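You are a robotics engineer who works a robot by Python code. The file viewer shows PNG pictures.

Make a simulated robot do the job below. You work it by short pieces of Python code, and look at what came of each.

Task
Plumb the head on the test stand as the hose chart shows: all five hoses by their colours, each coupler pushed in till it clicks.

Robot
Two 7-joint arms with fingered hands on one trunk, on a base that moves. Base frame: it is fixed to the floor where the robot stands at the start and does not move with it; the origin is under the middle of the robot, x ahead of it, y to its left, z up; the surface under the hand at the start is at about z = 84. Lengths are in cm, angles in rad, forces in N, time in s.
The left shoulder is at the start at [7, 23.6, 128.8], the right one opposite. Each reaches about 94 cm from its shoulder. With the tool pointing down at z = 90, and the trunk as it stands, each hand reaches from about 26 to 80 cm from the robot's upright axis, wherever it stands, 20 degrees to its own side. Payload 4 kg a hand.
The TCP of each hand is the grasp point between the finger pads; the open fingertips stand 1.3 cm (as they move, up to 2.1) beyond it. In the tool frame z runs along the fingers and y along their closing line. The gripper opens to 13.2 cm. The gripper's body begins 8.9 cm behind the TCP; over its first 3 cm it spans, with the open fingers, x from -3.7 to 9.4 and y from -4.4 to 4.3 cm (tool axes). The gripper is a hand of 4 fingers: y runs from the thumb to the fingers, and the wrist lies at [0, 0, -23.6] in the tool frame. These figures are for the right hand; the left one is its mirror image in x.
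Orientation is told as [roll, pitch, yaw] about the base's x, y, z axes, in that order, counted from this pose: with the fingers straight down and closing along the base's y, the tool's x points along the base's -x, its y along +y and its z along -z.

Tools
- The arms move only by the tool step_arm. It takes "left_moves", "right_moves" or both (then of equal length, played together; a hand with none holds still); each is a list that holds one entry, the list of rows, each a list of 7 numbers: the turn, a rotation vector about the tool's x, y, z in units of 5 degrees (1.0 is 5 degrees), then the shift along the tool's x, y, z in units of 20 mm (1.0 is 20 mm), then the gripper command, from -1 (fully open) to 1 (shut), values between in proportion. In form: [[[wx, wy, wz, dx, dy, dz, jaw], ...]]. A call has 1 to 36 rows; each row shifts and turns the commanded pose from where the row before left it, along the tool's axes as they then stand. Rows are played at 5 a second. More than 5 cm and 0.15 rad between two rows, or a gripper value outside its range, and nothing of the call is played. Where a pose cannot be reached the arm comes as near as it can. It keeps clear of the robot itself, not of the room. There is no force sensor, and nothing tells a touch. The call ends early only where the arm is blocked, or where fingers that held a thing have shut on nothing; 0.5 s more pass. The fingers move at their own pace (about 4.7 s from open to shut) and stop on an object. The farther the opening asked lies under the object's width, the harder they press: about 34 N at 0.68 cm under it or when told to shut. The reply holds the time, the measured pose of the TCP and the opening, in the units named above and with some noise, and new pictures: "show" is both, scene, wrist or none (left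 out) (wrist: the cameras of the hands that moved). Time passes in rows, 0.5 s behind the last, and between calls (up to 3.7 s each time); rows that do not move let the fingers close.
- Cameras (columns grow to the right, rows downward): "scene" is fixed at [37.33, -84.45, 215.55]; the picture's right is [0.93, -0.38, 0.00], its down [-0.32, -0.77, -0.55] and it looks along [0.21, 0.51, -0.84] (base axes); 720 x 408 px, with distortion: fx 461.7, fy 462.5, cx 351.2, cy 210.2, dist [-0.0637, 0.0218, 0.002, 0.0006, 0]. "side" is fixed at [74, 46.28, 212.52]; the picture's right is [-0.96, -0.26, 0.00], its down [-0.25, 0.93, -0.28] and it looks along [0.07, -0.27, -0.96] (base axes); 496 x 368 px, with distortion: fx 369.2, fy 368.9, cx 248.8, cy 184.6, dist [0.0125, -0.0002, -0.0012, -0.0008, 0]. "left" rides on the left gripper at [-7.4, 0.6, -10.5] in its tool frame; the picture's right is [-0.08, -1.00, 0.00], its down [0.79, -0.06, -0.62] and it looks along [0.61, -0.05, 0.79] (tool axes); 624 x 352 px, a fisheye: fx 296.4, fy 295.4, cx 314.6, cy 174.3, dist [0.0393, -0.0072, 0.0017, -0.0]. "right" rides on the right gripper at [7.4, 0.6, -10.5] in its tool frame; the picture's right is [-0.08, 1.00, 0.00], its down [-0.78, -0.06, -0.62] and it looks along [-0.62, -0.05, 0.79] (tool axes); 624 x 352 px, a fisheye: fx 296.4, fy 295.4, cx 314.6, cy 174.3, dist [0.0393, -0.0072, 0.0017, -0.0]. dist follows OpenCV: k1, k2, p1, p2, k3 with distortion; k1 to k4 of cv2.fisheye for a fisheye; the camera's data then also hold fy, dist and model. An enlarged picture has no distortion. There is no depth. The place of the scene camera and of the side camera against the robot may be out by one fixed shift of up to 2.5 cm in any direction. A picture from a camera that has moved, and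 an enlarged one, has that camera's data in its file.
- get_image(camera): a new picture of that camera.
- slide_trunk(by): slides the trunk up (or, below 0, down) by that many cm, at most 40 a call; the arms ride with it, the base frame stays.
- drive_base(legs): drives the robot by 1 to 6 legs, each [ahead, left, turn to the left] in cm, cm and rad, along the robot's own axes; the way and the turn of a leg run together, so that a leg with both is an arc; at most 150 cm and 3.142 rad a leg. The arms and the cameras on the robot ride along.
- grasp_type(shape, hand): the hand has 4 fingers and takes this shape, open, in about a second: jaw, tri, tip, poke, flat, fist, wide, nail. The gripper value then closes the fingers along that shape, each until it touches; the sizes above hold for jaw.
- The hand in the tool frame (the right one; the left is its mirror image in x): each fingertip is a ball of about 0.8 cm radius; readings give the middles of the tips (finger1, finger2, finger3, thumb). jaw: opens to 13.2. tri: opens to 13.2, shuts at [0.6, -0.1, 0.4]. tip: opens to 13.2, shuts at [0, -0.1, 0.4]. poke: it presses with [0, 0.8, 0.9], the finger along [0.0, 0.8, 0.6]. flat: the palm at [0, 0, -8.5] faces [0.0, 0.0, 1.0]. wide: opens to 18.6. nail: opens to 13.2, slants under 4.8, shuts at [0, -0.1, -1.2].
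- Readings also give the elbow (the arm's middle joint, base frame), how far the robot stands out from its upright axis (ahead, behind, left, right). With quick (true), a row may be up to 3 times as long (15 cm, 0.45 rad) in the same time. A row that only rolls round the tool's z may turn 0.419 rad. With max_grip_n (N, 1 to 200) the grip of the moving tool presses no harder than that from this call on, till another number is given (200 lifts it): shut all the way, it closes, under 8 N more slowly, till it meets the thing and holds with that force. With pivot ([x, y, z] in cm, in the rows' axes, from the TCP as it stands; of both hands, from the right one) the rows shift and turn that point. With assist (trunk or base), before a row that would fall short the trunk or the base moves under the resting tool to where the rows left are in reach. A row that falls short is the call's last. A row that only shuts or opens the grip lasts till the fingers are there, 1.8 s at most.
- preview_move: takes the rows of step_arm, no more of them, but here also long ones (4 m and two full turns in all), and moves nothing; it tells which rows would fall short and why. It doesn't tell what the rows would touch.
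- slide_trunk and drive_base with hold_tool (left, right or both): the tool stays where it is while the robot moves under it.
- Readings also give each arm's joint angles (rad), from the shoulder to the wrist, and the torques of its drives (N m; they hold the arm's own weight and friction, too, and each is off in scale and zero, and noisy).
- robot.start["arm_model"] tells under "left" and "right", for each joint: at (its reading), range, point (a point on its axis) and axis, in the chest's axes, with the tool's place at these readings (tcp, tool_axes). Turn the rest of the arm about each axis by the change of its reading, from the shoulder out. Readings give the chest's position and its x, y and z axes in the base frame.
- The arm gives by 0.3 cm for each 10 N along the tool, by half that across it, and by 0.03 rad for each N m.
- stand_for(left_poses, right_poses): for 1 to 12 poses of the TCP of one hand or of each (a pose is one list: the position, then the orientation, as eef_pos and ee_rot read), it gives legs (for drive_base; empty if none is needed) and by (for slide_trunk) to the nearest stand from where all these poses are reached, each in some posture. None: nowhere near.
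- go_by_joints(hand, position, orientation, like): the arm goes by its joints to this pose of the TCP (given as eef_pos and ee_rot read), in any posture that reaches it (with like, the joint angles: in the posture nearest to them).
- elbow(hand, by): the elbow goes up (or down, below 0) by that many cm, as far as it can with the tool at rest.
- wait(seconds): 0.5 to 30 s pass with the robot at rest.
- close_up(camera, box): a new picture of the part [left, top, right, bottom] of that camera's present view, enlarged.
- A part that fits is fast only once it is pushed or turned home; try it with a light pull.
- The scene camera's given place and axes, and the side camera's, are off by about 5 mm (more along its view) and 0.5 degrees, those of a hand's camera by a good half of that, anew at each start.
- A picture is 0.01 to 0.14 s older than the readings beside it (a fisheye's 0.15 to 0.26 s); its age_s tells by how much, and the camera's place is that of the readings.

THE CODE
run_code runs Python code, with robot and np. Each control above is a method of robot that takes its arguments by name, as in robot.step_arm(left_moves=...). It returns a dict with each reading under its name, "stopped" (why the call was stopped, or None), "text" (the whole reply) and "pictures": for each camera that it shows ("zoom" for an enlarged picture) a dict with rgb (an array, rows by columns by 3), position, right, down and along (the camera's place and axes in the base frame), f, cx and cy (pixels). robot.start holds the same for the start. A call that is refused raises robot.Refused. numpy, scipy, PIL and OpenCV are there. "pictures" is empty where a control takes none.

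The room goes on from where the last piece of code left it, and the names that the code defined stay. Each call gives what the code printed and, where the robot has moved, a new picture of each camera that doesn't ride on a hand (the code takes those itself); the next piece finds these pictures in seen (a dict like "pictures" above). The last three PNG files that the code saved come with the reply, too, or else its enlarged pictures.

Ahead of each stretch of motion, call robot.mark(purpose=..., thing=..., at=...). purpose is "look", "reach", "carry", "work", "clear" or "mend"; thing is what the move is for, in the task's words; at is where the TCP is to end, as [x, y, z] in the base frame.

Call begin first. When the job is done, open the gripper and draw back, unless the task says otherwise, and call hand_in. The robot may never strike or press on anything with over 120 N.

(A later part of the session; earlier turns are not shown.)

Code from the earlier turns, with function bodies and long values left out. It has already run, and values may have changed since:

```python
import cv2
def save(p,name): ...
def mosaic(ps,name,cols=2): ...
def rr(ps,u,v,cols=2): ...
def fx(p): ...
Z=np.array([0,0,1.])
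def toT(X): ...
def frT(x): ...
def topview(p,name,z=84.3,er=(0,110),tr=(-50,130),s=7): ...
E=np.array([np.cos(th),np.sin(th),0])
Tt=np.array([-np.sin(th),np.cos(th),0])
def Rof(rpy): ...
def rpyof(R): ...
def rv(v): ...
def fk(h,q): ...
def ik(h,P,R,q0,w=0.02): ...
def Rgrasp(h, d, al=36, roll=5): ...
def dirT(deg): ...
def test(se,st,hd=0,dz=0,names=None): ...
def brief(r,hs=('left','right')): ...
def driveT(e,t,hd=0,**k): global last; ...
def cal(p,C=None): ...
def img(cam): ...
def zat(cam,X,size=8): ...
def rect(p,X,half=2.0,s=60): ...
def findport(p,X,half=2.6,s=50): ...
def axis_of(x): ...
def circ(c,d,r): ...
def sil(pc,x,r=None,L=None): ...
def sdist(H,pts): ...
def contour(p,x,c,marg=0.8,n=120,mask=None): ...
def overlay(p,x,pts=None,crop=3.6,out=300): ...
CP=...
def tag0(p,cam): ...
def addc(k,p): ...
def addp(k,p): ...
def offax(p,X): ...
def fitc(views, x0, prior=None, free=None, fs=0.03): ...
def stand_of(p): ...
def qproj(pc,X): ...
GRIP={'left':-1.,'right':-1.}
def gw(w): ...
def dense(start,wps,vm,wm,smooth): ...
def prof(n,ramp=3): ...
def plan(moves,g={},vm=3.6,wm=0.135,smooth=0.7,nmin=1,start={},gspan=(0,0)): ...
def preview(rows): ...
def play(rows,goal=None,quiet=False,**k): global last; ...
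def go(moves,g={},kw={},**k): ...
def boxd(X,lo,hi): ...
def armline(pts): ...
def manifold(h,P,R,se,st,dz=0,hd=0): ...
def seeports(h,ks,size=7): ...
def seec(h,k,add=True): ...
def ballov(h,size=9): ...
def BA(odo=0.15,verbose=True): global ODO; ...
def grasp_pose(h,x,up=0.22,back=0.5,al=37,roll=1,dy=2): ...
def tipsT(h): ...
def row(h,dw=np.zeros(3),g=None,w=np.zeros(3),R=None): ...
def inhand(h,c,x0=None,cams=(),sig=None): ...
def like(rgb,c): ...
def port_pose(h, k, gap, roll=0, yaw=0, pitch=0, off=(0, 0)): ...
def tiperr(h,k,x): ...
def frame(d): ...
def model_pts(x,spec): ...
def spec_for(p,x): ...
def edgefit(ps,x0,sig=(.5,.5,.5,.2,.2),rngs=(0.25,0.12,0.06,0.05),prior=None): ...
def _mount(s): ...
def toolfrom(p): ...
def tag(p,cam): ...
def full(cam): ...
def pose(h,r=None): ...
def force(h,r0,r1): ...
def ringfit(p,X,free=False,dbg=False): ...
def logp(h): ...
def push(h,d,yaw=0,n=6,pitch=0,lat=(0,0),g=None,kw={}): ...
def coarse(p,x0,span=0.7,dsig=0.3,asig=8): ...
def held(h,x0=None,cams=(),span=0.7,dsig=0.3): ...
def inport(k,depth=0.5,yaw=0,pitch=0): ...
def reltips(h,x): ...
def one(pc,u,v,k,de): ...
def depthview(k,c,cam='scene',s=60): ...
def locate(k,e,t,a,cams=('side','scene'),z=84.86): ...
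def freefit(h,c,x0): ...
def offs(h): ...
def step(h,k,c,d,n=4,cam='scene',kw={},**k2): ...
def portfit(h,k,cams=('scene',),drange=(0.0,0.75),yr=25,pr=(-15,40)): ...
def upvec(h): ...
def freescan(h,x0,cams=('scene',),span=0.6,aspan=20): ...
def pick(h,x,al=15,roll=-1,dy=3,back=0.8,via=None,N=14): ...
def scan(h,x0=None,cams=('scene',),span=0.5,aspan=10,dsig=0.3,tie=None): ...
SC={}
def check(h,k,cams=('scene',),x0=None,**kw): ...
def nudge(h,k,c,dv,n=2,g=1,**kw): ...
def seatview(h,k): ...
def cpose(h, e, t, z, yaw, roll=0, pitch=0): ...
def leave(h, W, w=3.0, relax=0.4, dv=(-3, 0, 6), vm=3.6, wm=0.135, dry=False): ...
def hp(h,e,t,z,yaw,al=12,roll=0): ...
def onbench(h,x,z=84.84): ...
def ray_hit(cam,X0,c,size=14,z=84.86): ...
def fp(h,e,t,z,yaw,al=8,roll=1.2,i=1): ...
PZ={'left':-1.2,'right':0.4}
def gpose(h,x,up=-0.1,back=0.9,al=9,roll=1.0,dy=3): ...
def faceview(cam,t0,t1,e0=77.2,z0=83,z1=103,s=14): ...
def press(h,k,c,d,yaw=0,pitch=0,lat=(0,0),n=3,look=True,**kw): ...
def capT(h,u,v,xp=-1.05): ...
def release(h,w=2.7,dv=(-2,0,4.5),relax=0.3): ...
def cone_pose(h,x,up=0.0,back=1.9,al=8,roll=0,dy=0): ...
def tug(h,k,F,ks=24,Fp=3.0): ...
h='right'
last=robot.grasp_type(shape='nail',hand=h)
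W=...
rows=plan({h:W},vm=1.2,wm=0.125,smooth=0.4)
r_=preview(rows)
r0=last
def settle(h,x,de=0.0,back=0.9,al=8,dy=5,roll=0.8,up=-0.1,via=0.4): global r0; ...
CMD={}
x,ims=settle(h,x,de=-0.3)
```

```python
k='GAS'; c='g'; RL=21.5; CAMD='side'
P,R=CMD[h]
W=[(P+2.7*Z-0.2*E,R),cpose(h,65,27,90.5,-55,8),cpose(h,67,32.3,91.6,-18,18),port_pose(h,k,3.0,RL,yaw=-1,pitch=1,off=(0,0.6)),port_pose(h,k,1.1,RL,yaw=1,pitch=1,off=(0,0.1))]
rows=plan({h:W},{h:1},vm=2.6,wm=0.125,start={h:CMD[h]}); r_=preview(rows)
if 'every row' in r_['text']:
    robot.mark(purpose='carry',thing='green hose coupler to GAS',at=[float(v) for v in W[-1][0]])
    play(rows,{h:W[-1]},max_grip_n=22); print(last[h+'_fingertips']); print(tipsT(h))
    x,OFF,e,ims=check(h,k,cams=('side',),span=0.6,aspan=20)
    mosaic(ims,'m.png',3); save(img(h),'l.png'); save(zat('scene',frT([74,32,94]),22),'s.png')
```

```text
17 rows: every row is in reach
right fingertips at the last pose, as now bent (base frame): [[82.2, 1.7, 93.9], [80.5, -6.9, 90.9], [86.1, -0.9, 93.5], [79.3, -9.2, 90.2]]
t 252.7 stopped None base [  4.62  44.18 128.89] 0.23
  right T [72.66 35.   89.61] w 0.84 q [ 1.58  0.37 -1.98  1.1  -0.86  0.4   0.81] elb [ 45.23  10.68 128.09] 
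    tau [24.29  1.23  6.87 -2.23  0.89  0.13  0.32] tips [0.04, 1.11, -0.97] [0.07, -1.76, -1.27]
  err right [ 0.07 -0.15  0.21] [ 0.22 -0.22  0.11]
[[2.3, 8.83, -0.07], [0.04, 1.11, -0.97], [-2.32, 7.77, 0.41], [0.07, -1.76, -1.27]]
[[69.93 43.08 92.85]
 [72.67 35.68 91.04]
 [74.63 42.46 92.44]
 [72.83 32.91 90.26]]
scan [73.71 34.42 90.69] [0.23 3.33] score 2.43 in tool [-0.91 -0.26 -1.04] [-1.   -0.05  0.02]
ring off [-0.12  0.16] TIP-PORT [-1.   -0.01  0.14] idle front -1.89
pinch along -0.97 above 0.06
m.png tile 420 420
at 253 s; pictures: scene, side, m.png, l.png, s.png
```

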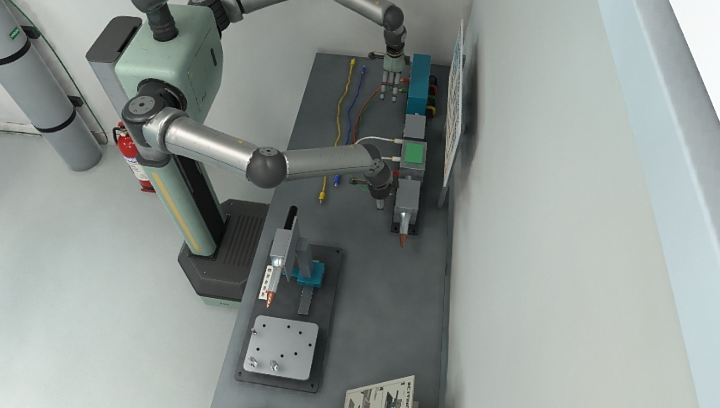

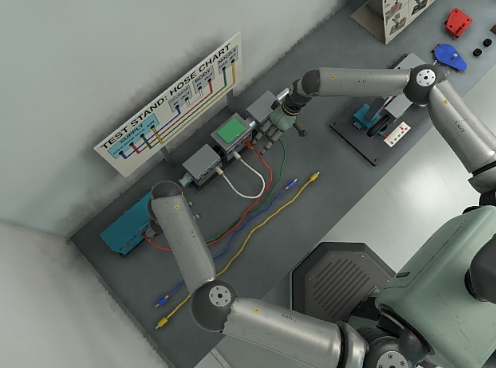

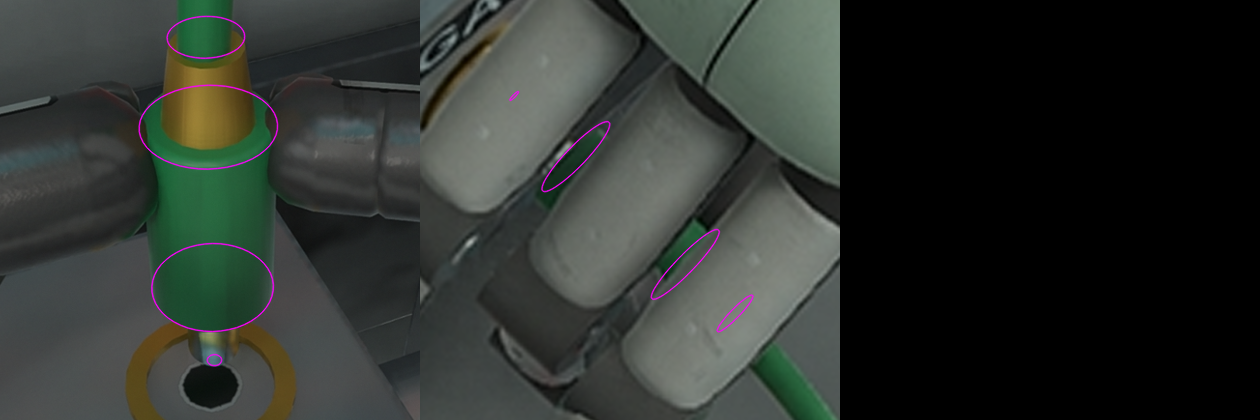

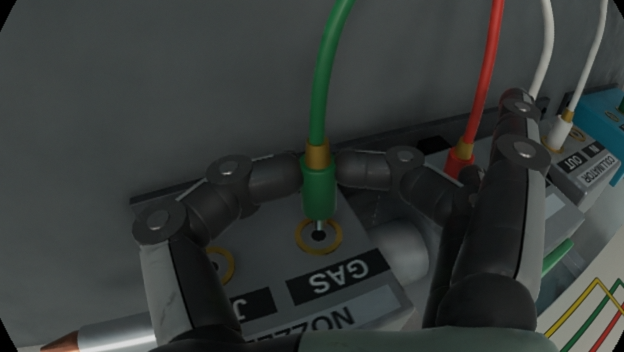

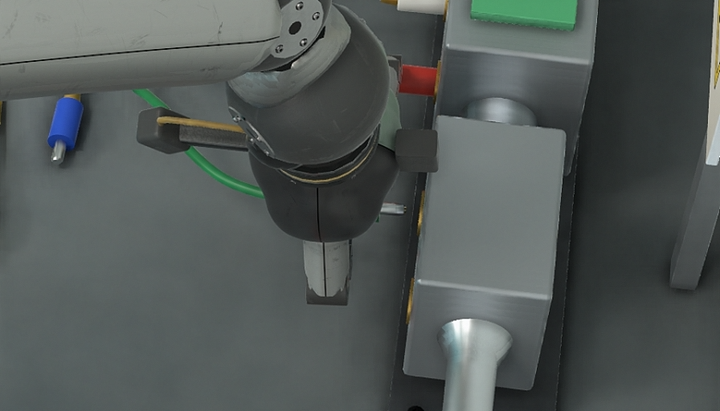

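```python
robot.mark(purpose='work',thing='push green coupler into GAS',at=[float(v) for v in port_pose(h,k,-1.2,RL,yaw=1)[0]])
r0=last; D_=[]
x,e,F=press(h,k,c,0.95,yaw=0.7,lat=(-0.02,-0.1),n=3)
r0=last
mosaic(D_,'m.png',2)
```

```text
t 253.8 F [ 0.29  0.51 -1.19] w 0.84 [0.04, 1.11, -0.97] [0.07, -1.76, -1.27]
scan [74.49 34.26 90.42] [1.14 2.83] score 2.66 in tool [-0.9  -0.27 -1.06] [-1.   -0.05  0.02]
ring off [-0.17  0.03] TIP-PORT [-0.22 -0.07 -0.03] idle front -1.22
pinch along -0.95 above 0.04
side sleeve front -3.8 rear -1.92
m.png tile 420 420
at 254 s; pictures: scene, side, m.png
```

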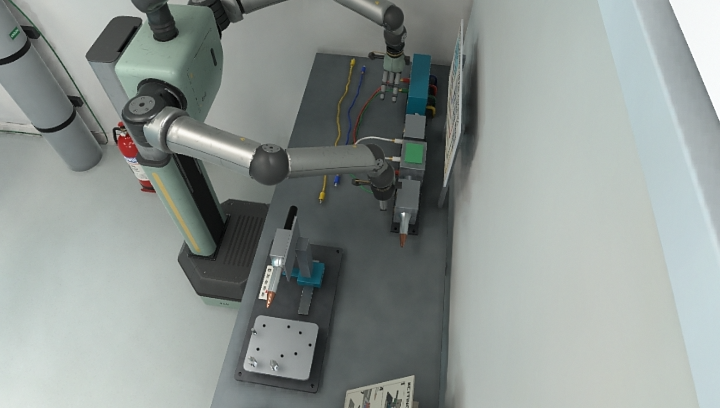

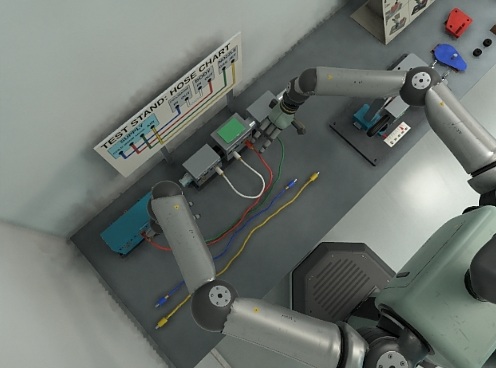

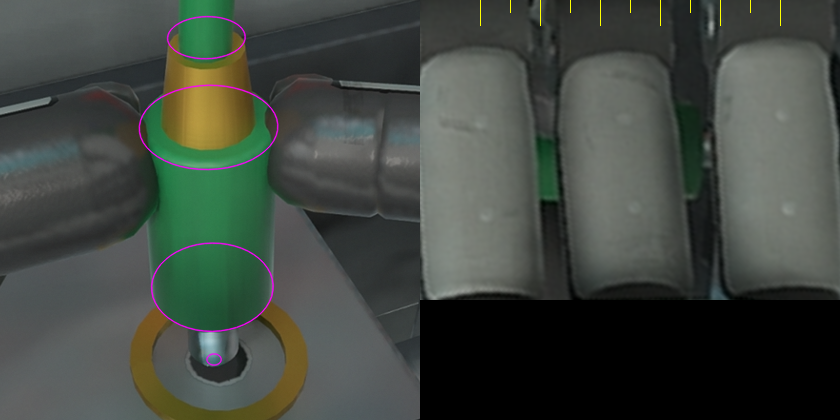

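```python
D_=[]; CAMD='scene'
x,e,F=press(h,k,c,0.8,yaw=1.0,pitch=1.0,lat=(0.1,-0.02),n=3)
mosaic(D_,'m.png',2)
```

```text
t 255.1 F [2.74 0.34 2.13] w 0.9 [0.04, 1.07, -1.14] [0.07, -1.76, -1.27]
scan [75.11 34.31 90.48] [0.03 4.58] score 2.53 in tool [-0.85 -0.29 -1.09] [-1.   -0.07 -0.01]
ring off [-0.23  0.1 ] TIP-PORT [ 0.4  -0.02  0.04] idle front -0.68
pinch along -0.9 above 0.12
m.png tile 420 420
at 255 s; pictures: scene, side, m.png
```

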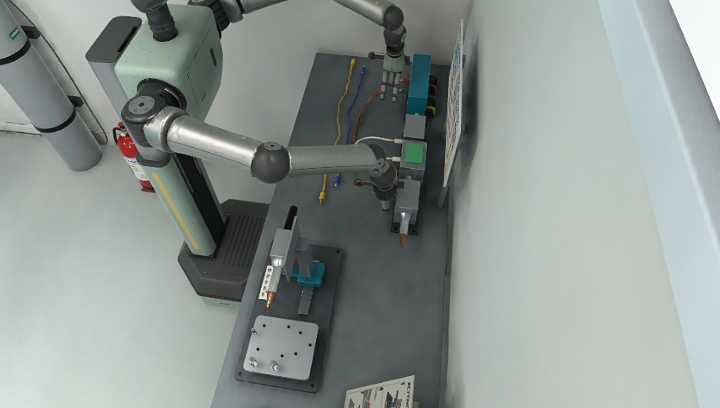

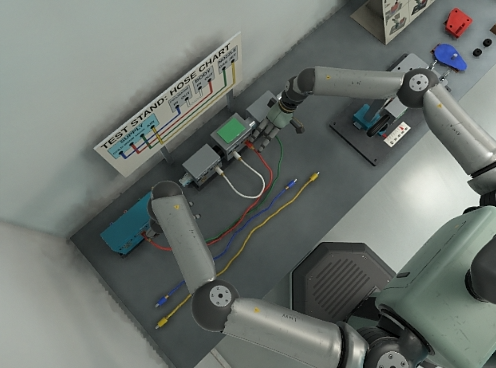

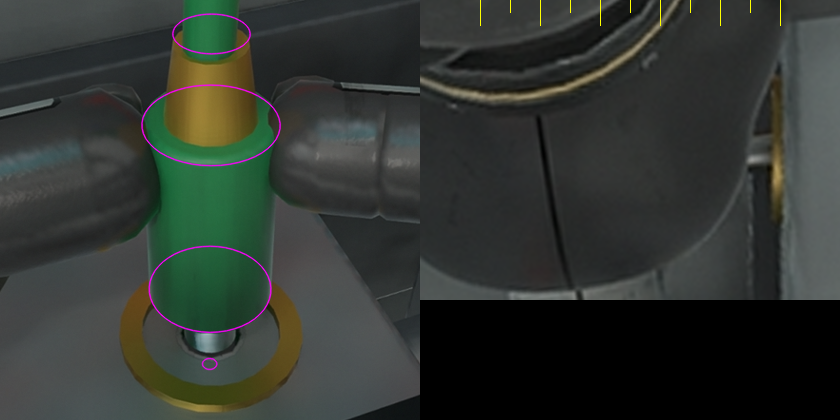

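```python
D_=[]
x,e,F=press(h,k,c,1.65,yaw=4.0,pitch=2.0,lat=(0.0,0.02),n=5,max_grip_n=28)
D_.append(seatview(h,k))
mosaic(D_,'m.png',3)
```

```text
t 256.2 F [22.37  3.36 -0.93] w 0.9 [-0.04, 0.98, -1.08] [0.07, -1.59, -1.46]
scan [75.84 34.44 90.58] [1.02 4.56] score 2.4 in tool [-0.74 -0.32 -1.22] [-0.99 -0.13  0.  ]
ring off [0.08 0.02] TIP-PORT [ 1.13 -0.15  0.21] idle front -0.43
pinch along -0.75 above 0.05
m.png tile 420 420
at 256 s; pictures: scene, side, m.png
```

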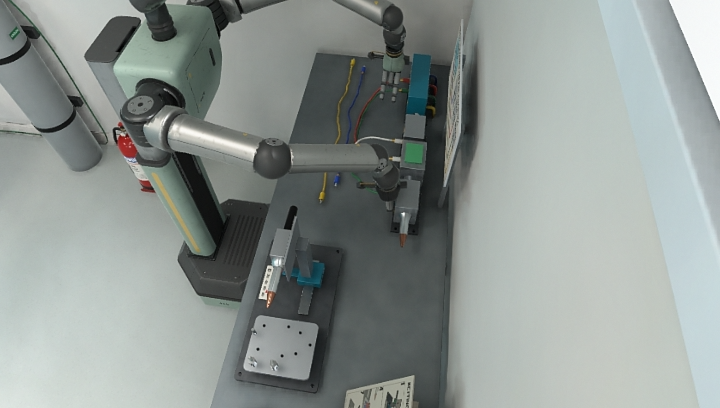

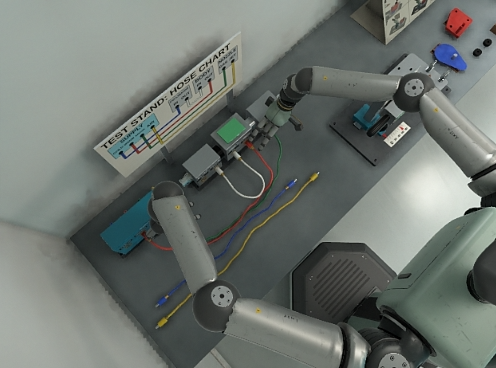

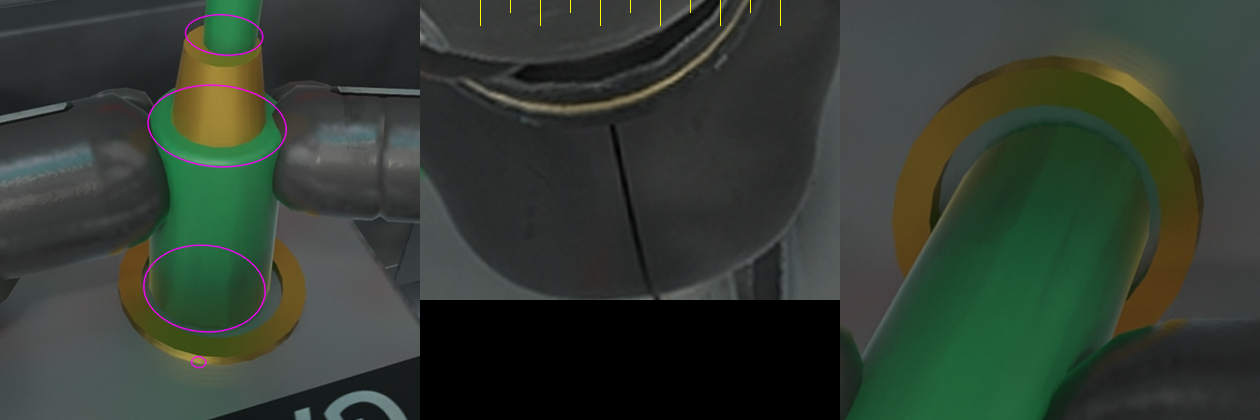

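```python
mosaic([seatview(h,k)],'m.png',1)
save(zat('side',frT([75,33,94]),18),'s.png'); save(img(h),'l.png'); print(force(h,r0,last), last[h+'_joint torques'], r0[h+'_joint torques'])
```

```text
m.png tile 420 420
[22.37  3.36 -0.93] [32.31, 1.16, 8.97, -9.57, 5.67, -3.24, 0.14] [23.77, 0.6, 6.57, -2.4, 0.87, 0.1, 0.37]
at 256 s; pictures: m.png, s.png, l.png
```

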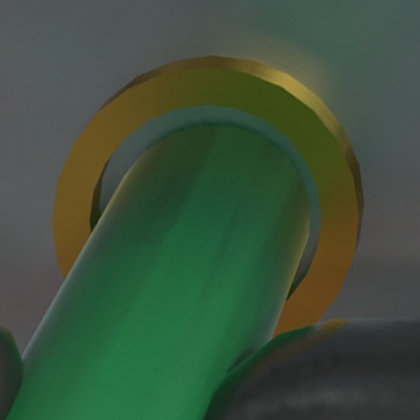

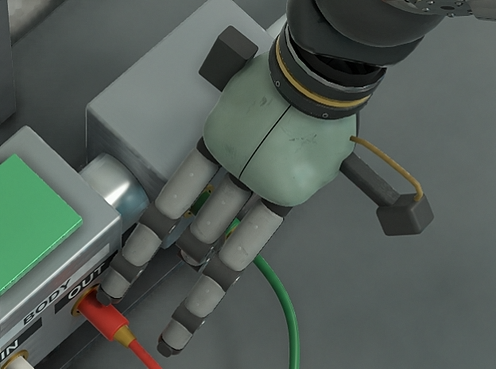

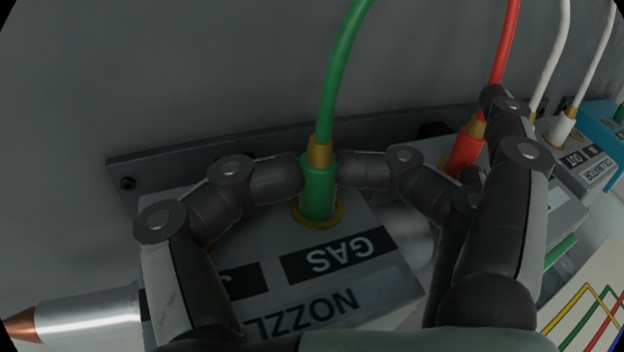

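```python
D_=[]
x,e,F=press(h,k,c,0.08,yaw=-1.5,pitch=0,lat=(-0.08,0.05),n=2)
D_=[D_[0],seatview(h,k)]
mosaic(D_,'m.png',3)
```

```text
t 256.9 F [23.53  1.79 -1.34] w 0.9 [0.05, 1.11, -1.02] [0.07, -1.59, -1.46]
scan [75.97 34.48 90.59] [-2.06  4.63] score 2.53 in tool [-0.65 -0.32 -1.31] [-0.99 -0.16 -0.  ]
ring off [0.02 0.08] TIP-PORT [ 1.26 -0.18  0.17] idle front -0.05
pinch along -0.72 above -0.07
m.png tile 420 420
at 257 s; pictures: scene, side, m.png
```

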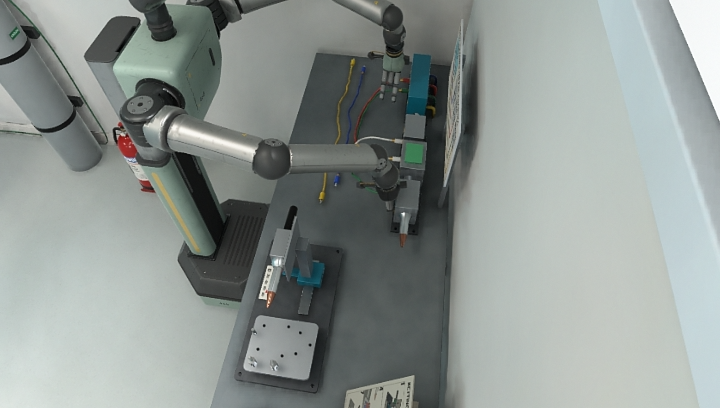

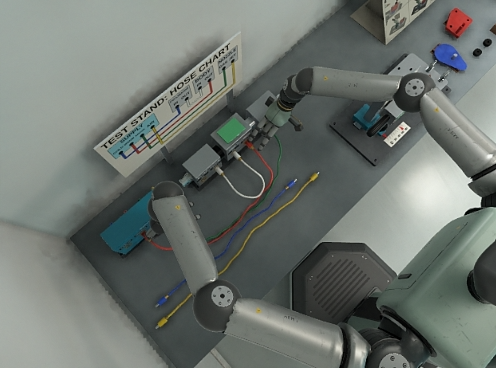

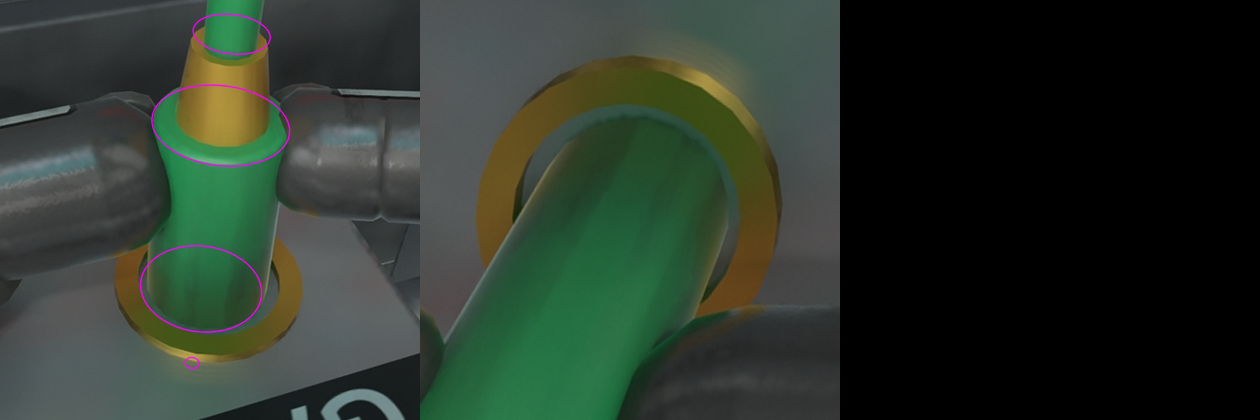

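```python
F=tug(h,k,F[0],26); D_=[seatview(h,k)]
mosaic(D_,'m.png',3)
```

```text
tug [ 4.44 -1.8   2.66]
m.png tile 420 420
at 258 s; pictures: scene, side, m.png
```

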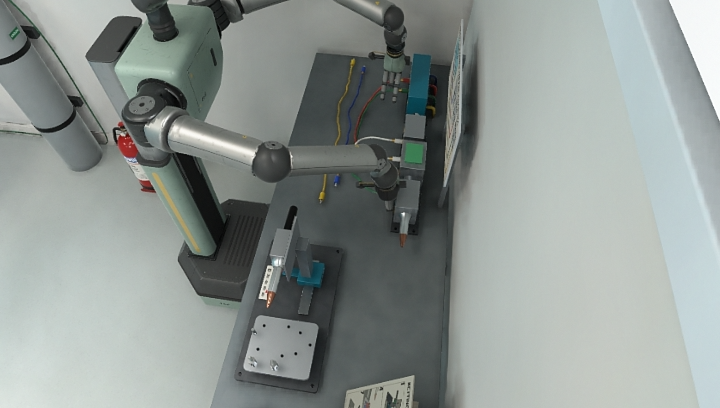

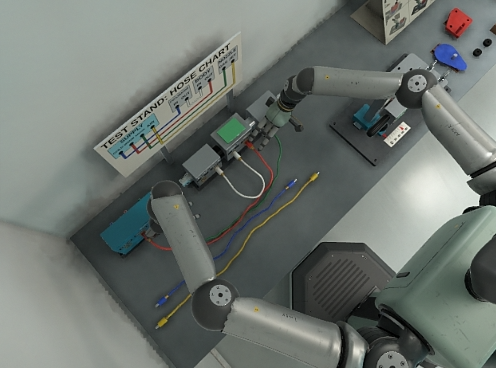

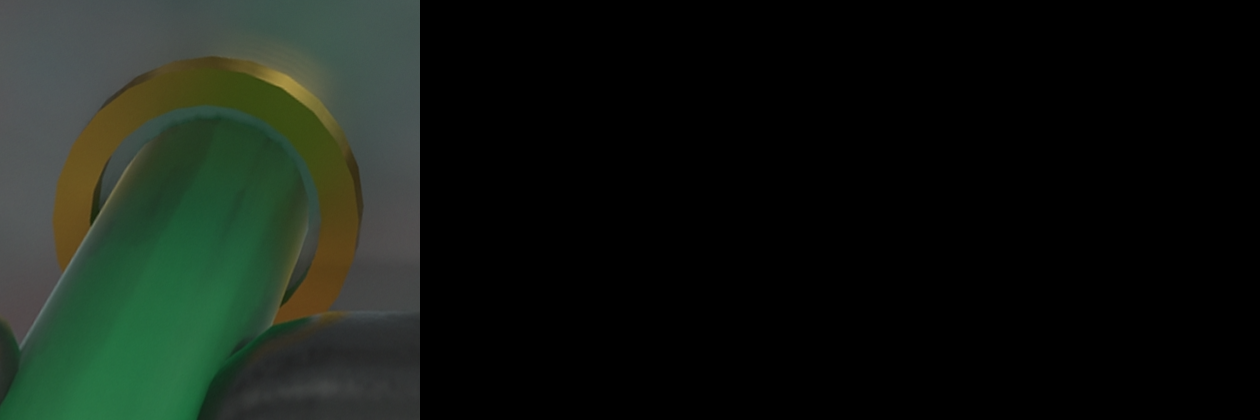

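```python
F=tug(h,k,F[0],19); D_=[seatview(h,k)]
robot.mark(purpose='clear',thing='green coupler in GAS',at=[float(v) for v in pose(h)[0]+frT([-4,-2,5])])
release(h,w=2.7,dv=(-4,-2,5),relax=max(0.0,-F[0]/19))
D_+=[seatview(h,k),seatview(h,'BOUT'),depthview(k,c,'side'),depthview('BOUT','r','side')]
D_+=locate('yR',52.4,34,-90)+locate('bR',56.2,41.8,-91)
mosaic(D_,'m.png',3)
topview(cal(zat('side',frT([63,60,85]),120)),'c.png',z=84.6,er=(35,90),tr=(5,115),s=11)
```

```text
tug [-6.06 -1.17  2.39]
t 261.5 stopped None base [  4.62  44.18 128.74] 0.23
  right T [70.78 33.21 94.7 ] w 2.83 q [ 1.7   0.5  -1.98  1.32 -0.89  0.37  0.78] elb [ 43.52   6.75 131.64] 
    tau [22.62 -0.15  7.13 -2.95  0.76  0.16  0.33] tips [0.03, 2.25, -1.09] [0.02, -2.35, -1.17]
ring not found 0
side sleeve front -0.18 rear -1.92
side sleeve front 0.17 rear -2.6
yR [52.39 33.95 84.88] [-89.26  -0.44] 41.0
bR [56.16 41.77 84.9 ] [-91.27  -0.07] 31.3
m.png tile 420 420
at 261 s; pictures: scene, side, m.png, c.png
```

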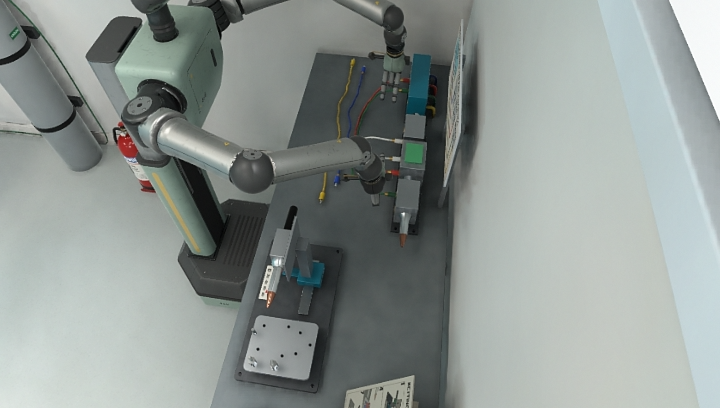

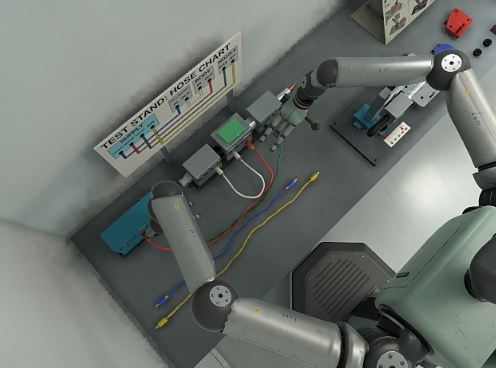

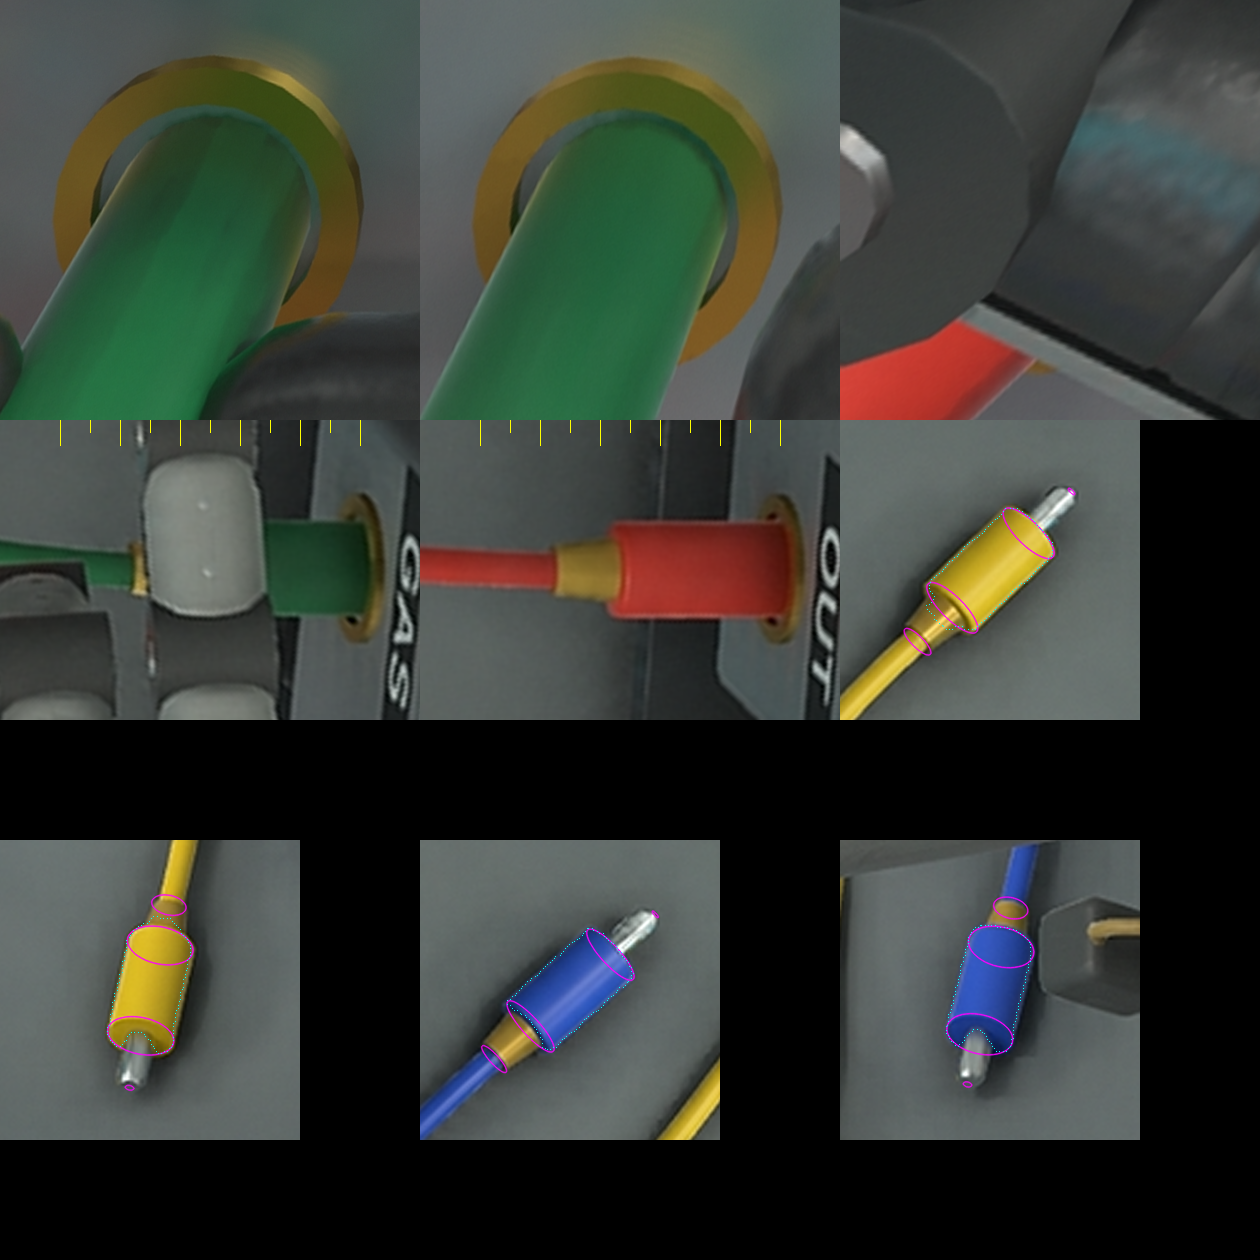

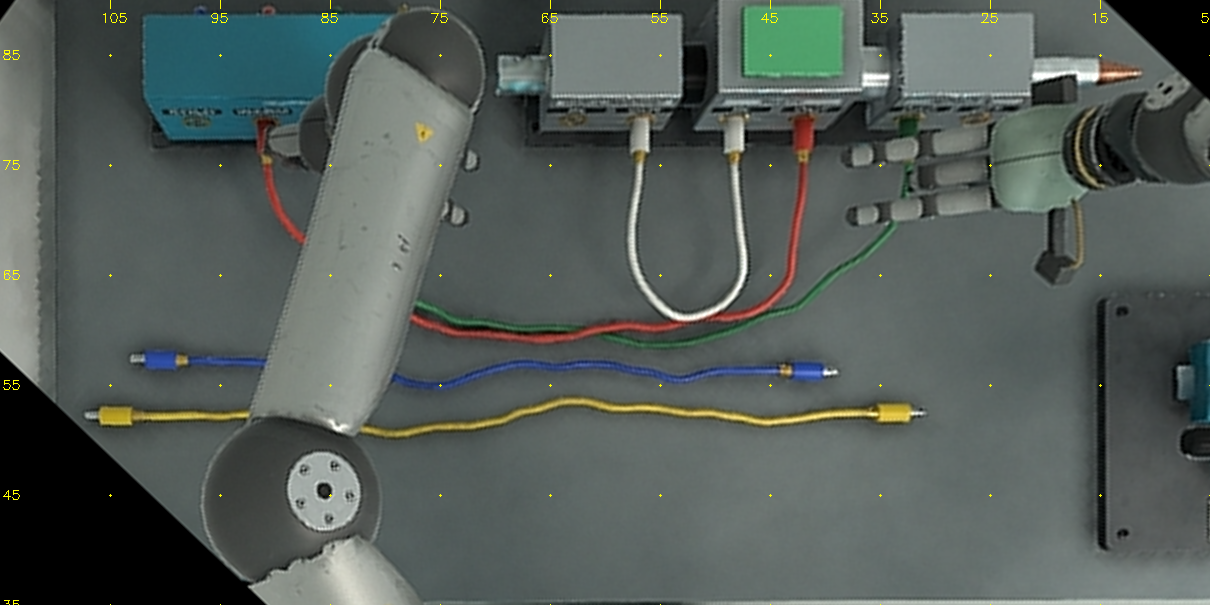

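```python
h='left'
x=CP['bR'].copy(); x[2]=84.85; x[4]=0
Pg,Rg=gpose(h,x,al=9,dy=6,back=0.95,roll=1.2)
W=[hp(h,61,69,97,-45,al=8,roll=-3),hp(h,56,51,94,-88,al=9),(Pg+5.5*Z-0.2*E+0.6*Tt,Rg),(Pg+3.0*Z-0.2*E,Rg)]
rows=plan({h:W},{h:gw(2.4)}); r_=preview(rows)
if 'every row' in r_['text']:
    robot.mark(purpose='reach',thing='blue hose, right coupler',at=[float(v) for v in Pg])
    play(rows,{h:W[-1]}); print(last['stands out'])
    x,ims=scan(h,x,cams=(),span=0.6); print(tipsT(h)); x=onbench(h,x)
    mosaic(ims,'m.png',2); save(img(h),'l.png'); save(zat('side',frT([60,43,87]),20),'s.png')
```

```text
17 rows: every row is in reach
left fingertips at the last pose, as now bent (base frame): [[63.5, 15.5, 87.2], [68.3, 8.9, 87.5], [60.6, 12.1, 88.1], [71.7, 6.2, 87.5]]
t 266.0 stopped None base [  4.62  44.18 128.6 ] 0.23
  left T [55.93 42.37 86.3 ] w 2.57 q [ 1.64  0.17 -2.04  1.54 -0.97  0.15 -0.3 ] elb [ 46.31  70.8  129.61] 
    tau [21.52  0.02  7.76 -0.63  0.41  0.14  0.34] tips [0.0, 2.08, -1.08] [0.04, -2.17, -1.14]
  err left [ 0.17  0.04 -0.33] [ 0.08 -0.06  0.38]
[69.9, 28.8, 34.0, 46.0]
scan [56.38 41.99 84.8 ] [-91.24   1.84] score 2.9 in tool [ 0.33 -0.47  1.5 ] [ 0.99 -0.1   0.12]
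[[46.45 46.2  87.04]
 [53.98 43.   87.35]
 [45.65 41.69 87.94]
 [58.2  42.46 87.33]]
on bench [56.38 42.02 84.84] -91.24039762865668
m.png tile 420 420
at 266 s; pictures: scene, side, m.png, l.png, s.png
```

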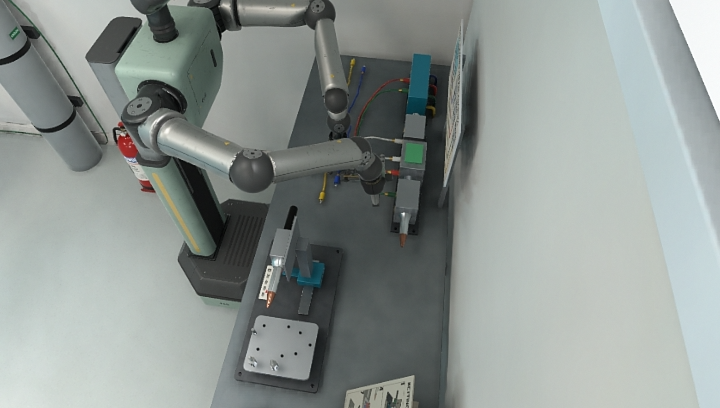

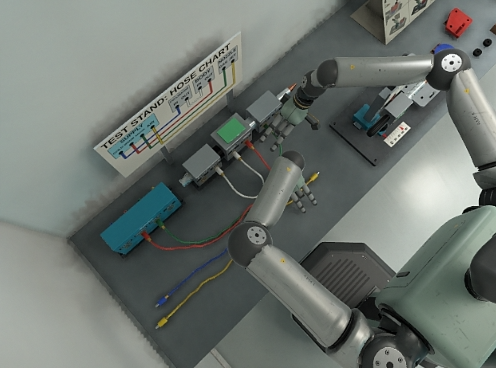

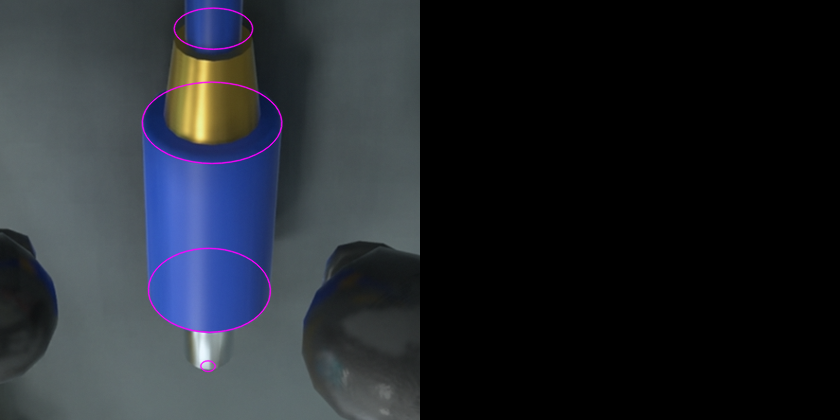

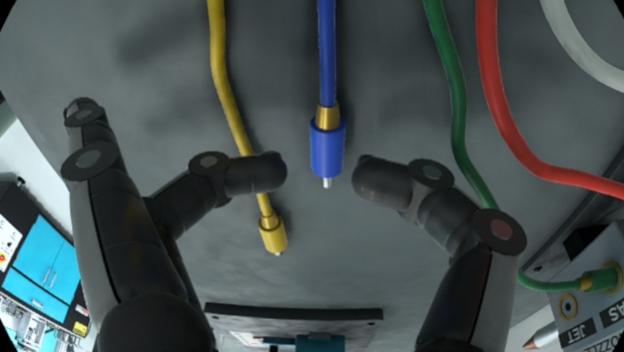

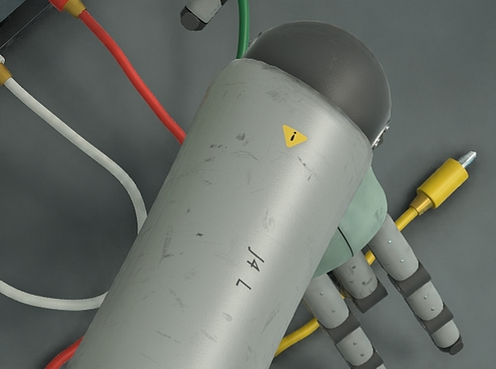

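```python
P,R=pose(h)
def rayL(u,v):
    d=cv2.fisheye.undistortPoints(np.array([[[u,v]]],float),np.array([[296.4,0,314.6],[0,295.4,174.3],[0,0,1]]),np.array([0.0393,-0.0072,0.0017,0]))[0,0]
    w=d[0]*np.array([-0.08,-1,0])+d[1]*np.array([0.79,-0.06,-0.62])+np.array([0.61,-0.05,0.79]); return toT(P+R@np.array([-7.4,0.6,-10.5])),toT(R@w)
Cs=toT(cal(zat('side',frT([60,43,87]),20))['position'])
from scipy.interpolate import interp1d
def tri(px,cur):
    cur=np.array(cur,float); cur=interp1d(np.arange(len(cur)),cur,axis=0)(np.linspace(0,len(cur)-1,300)); out=[]
    for u,v in px:
        o,w=rayL(u,v); best=None
        for z in np.arange(84.3,92,0.05):
            X=o+w*(z-o[2])/w[2]; Y=Cs+(X-Cs)*(84.6-Cs[2])/(z-Cs[2]); d=np.linalg.norm(cur-Y[:2],axis=1).min()
            if best is None or d<best[0]: best=(d,X)
        out.append(best[1]); 
    return np.array(out)
red=tri([(488,50),(495,95),(520,150),(545,172),(580,180)],[(60.4,55),(61,50),(61.4,46.5),(62.2,44.8),(63.7,43.5),(66,42.7),(70,42.2),(75,42)])
grn=tri([(455,90),(460,150),(490,205),(530,284)],[(58.7,55),(60,48),(61.7,43.7),(62.5,42),(65,39.3),(67,36.5),(69.5,34)])
print(red.round(1)); print(grn.round(1))
x[:3]=(x[:3]+CP['bR'][:3])/2; x[2]=84.84
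Pg,Rg=gpose(h,x,al=9,dy=6,back=0.95,roll=1.2)
print('t1,t2,f1',[toT(Pg-0.15*E+Rg@np.array(v)).round(1) for v in ([0,-4.6,-1.8],[0,-6.3,-4.9],[0,4.05,-1.7])])
```

```text
[[60.5 49.1 89.1]
 [60.4 48.4 90.1]
 [66.1 43.  85.8]
 [66.3 43.4 87.7]
 [68.6 43.3 88.1]]
[[59.5 48.3 89.8]
 [60.4 46.1 89.4]
 [60.1 46.9 92. ]
 [68.7 36.4 90.2]]
t1,t2,f1 [array([60.6, 42.4, 85.2]), array([62.4, 42.6, 88.3]), array([52. , 43.4, 85.3])]
at 266 s; pictures: 1186_zoom.png
```

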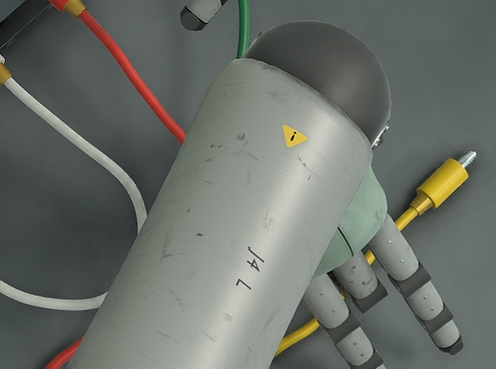

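```python
x,ims=settle(h,x,de=-0.1,back=1.0,al=9,dy=6,roll=1.0,up=-0.14,via=1.0)
mosaic(ims,'m.png',2); save(img(h),'l.png')
```

```text
t 267.6 stopped None base [  4.62  44.18 128.6 ] 0.23
  left T [56.09 42.62 83.85] w 2.57 q [ 1.59  0.15 -2.07  1.48 -0.94  0.14 -0.34] elb [ 46.49  70.5  128.29] 
    tau [20.67 -0.8   6.81 -0.8   0.08  0.1   0.38] tips [0.0, 2.08, -1.08] [0.01, -2.16, -1.32]
  err left [ 0.07 -0.09  0.28] [ 0.08  0.32 -0.15]
[-0.23  0.27 -2.13]
[[46.36 46.34 84.66]
 [54.1  43.06 84.91]
 [45.76 41.83 85.53]
 [58.32 42.55 85.05]]
scan [56.24 41.84 84.82] [-91.33   1.62] score 2.91 in tool [ 0.92 -0.19 -0.89] [ 0.99 -0.1   0.12]
pinch along -0.96 above 0.19
tips rel (along,left,up) finger [-1.17 -2.16  0.13] thumb [-0.74  2.07  0.26]
t 269.1 stopped None base [  4.62  44.18 128.6 ] 0.23
  left T [55.93 42.47 83.83] w 1.09 q [ 1.59  0.15 -2.07  1.48 -0.95  0.14 -0.34] elb [ 46.23  70.01 127.99] 
    tau [20.74 -0.56  6.9  -1.94  0.47 -0.59  0.25] tips [-0.04, 1.17, -1.2] [0.07, -1.53, -1.24]
[ 2.65 -0.84 -4.66]
scan [56.11 41.79 84.85] [-93.12   1.4 ] score 3.0 in tool [ 0.96 -0.2  -0.94] [ 0.99 -0.07  0.13]
pinch along -0.97 above 0.16
tips rel (along,left,up) finger [-1.12 -1.29  0.18] thumb [-0.82  1.4   0.14]
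m.png tile 420 420
at 269 s; pictures: scene, side, m.png, l.png
```

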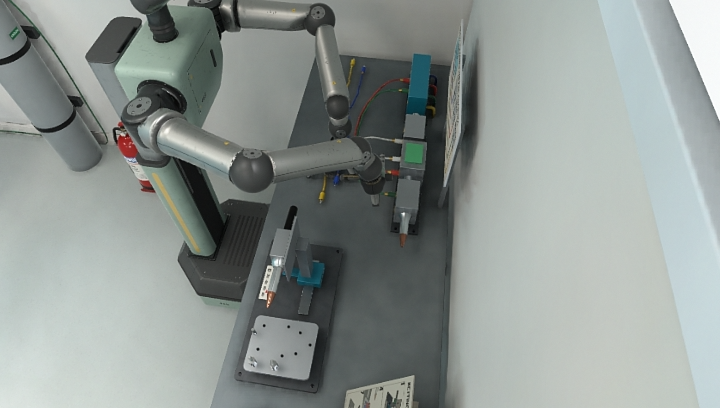

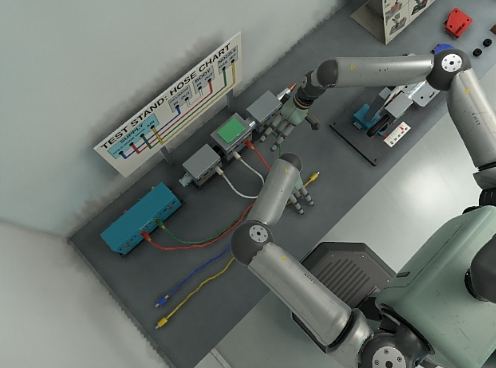

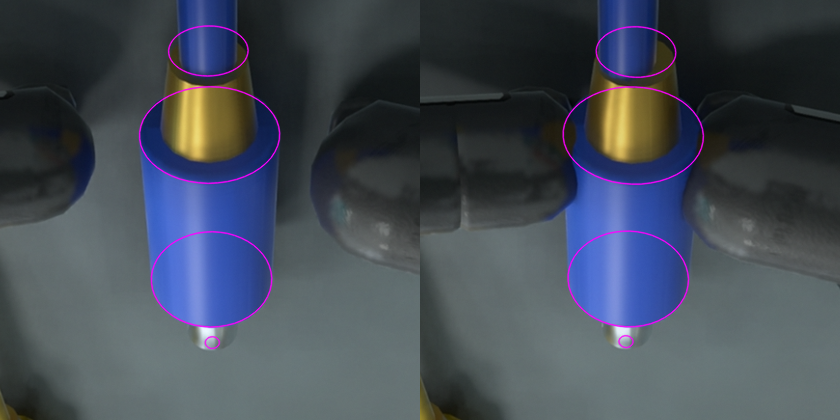

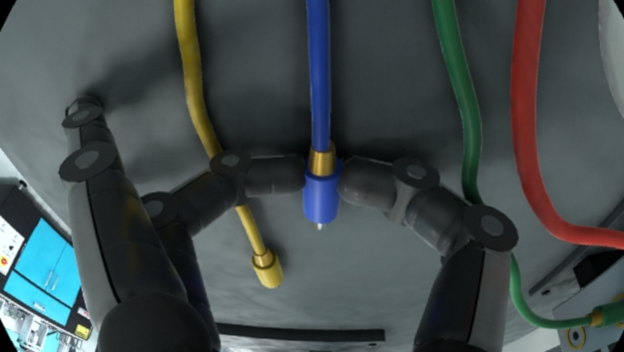

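```python
k='CIN'; c='b'; RL=15; CAMD='scene'
P,R=CMD[h]
W=[(P+3.2*Z-0.3*E,R),cpose(h,55.5,44,92,-88,0),cpose(h,57.5,52,97,-60,6),cpose(h,63,60.5,96.5,-25,12),cpose(h,69,63.4,93.8,-5,RL),port_pose(h,k,2.6,RL,yaw=1,off=(0,1.0)),port_pose(h,k,1.1,RL,yaw=0.5,off=(0,0.1))]
rows=plan({h:W},{h:1},vm=2.8,wm=0.125,start={h:CMD[h]}); r_=preview(rows)
if 'every row' in r_['text']:
    robot.mark(purpose='carry',thing='blue hose coupler to COLLIMATOR IN',at=[float(v) for v in W[-1][0]])
    play(rows,{h:W[-1]},max_grip_n=22); print(last[h+'_fingertips']); print(tipsT(h))
    x,OFF,e,ims=check(h,k,cams=('scene',),span=0.6,aspan=20)
    mosaic(ims+[seatview(h,'BIN')],'m.png',3); save(img(h),'l.png')
```

```text
19 rows: every row is in reach
left fingertips at the last pose, as now bent (base frame): [[87.3, 10.2, 93.0], [94.1, 15.8, 91.3], [91.3, 8.0, 93.1], [95.7, 18.0, 90.7]]
t 273.8 stopped None base [  4.62  44.18 129.1 ] 0.23
  left T [72.76 62.9  89.84] w 0.94 q [ 1.55  0.53 -1.85  1.15 -1.02  0.24  0.61] elb [ 43.2   82.68 127.29] 
    tau [23.87  0.1   7.88 -0.86  0.61  0.1   0.39] tips [0.05, 1.21, -1.06] [0.07, -1.53, -1.24]
  err left [-0.03 -0.24 -0.  ] [ 0.15  0.13 -0.33]
[[-2.28, 8.11, 0.33], [0.05, 1.21, -1.06], [2.2, 7.79, 0.3], [0.07, -1.53, -1.24]]
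[[69.73 55.19 91.11]
 [72.45 62.09 91.  ]
 [74.18 55.28 91.68]
 [72.68 64.77 90.48]]
scan [73.45 63.34 90.66] [-0.87  0.43] score 3.04 in tool [ 0.93 -0.17 -0.94] [ 0.99 -0.07  0.12]
ring off [-0.03 -0.21] TIP-PORT [-1.15 -0.27  0.34] idle front -2.24
pinch along -0.89 above 0.1
ring not found 0
m.png tile 420 420
at 274 s; pictures: scene, side, m.png, l.png
```

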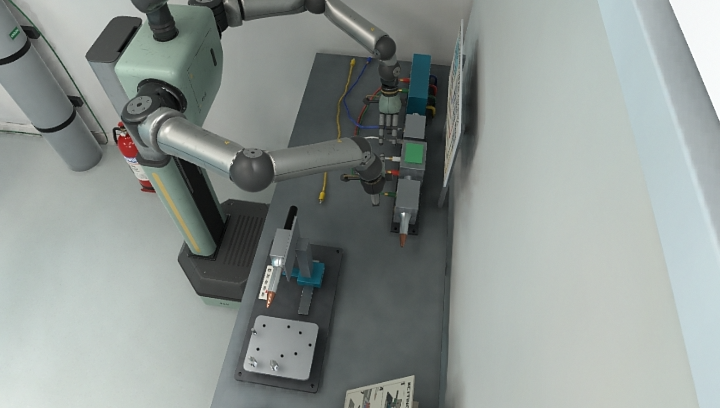

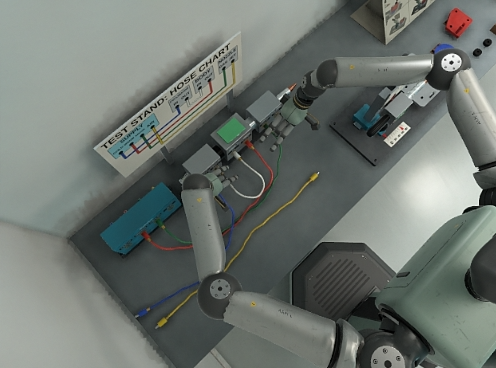

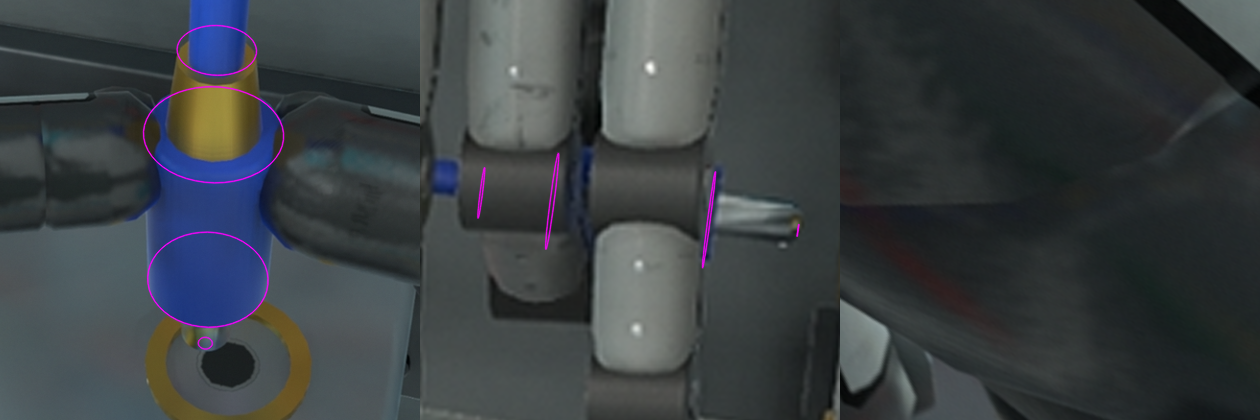

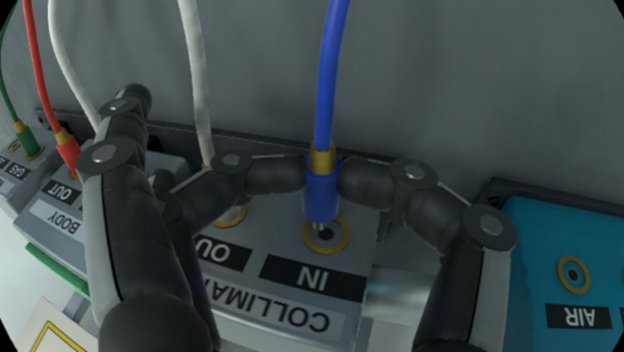

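```python
robot.mark(purpose='work',thing='push blue coupler into COLLIMATOR IN',at=[float(v) for v in port_pose(h,k,-1.2,RL,yaw=1)[0]])
r0=last; D_=[]
x,e,F=press(h,k,c,1.05,yaw=0.3,lat=(0.28,-0.28),n=3)
r0=last
mosaic(D_,'m.png',2)
```

```text
t 274.9 F [ 0.49 -0.65 -0.88] w 0.94 [0.05, 1.21, -1.06] [0.07, -1.53, -1.24]
scan [74.61 63.65 90.61] [-0.94  0.46] score 3.07 in tool [ 0.9  -0.16 -0.97] [ 0.99 -0.07  0.12]
ring off [0.08 0.03] TIP-PORT [ 0.   -0.08  0.05] idle front -1.06
pinch along -0.86 above 0.08
m.png tile 420 420
at 275 s; pictures: scene, side, m.png
```

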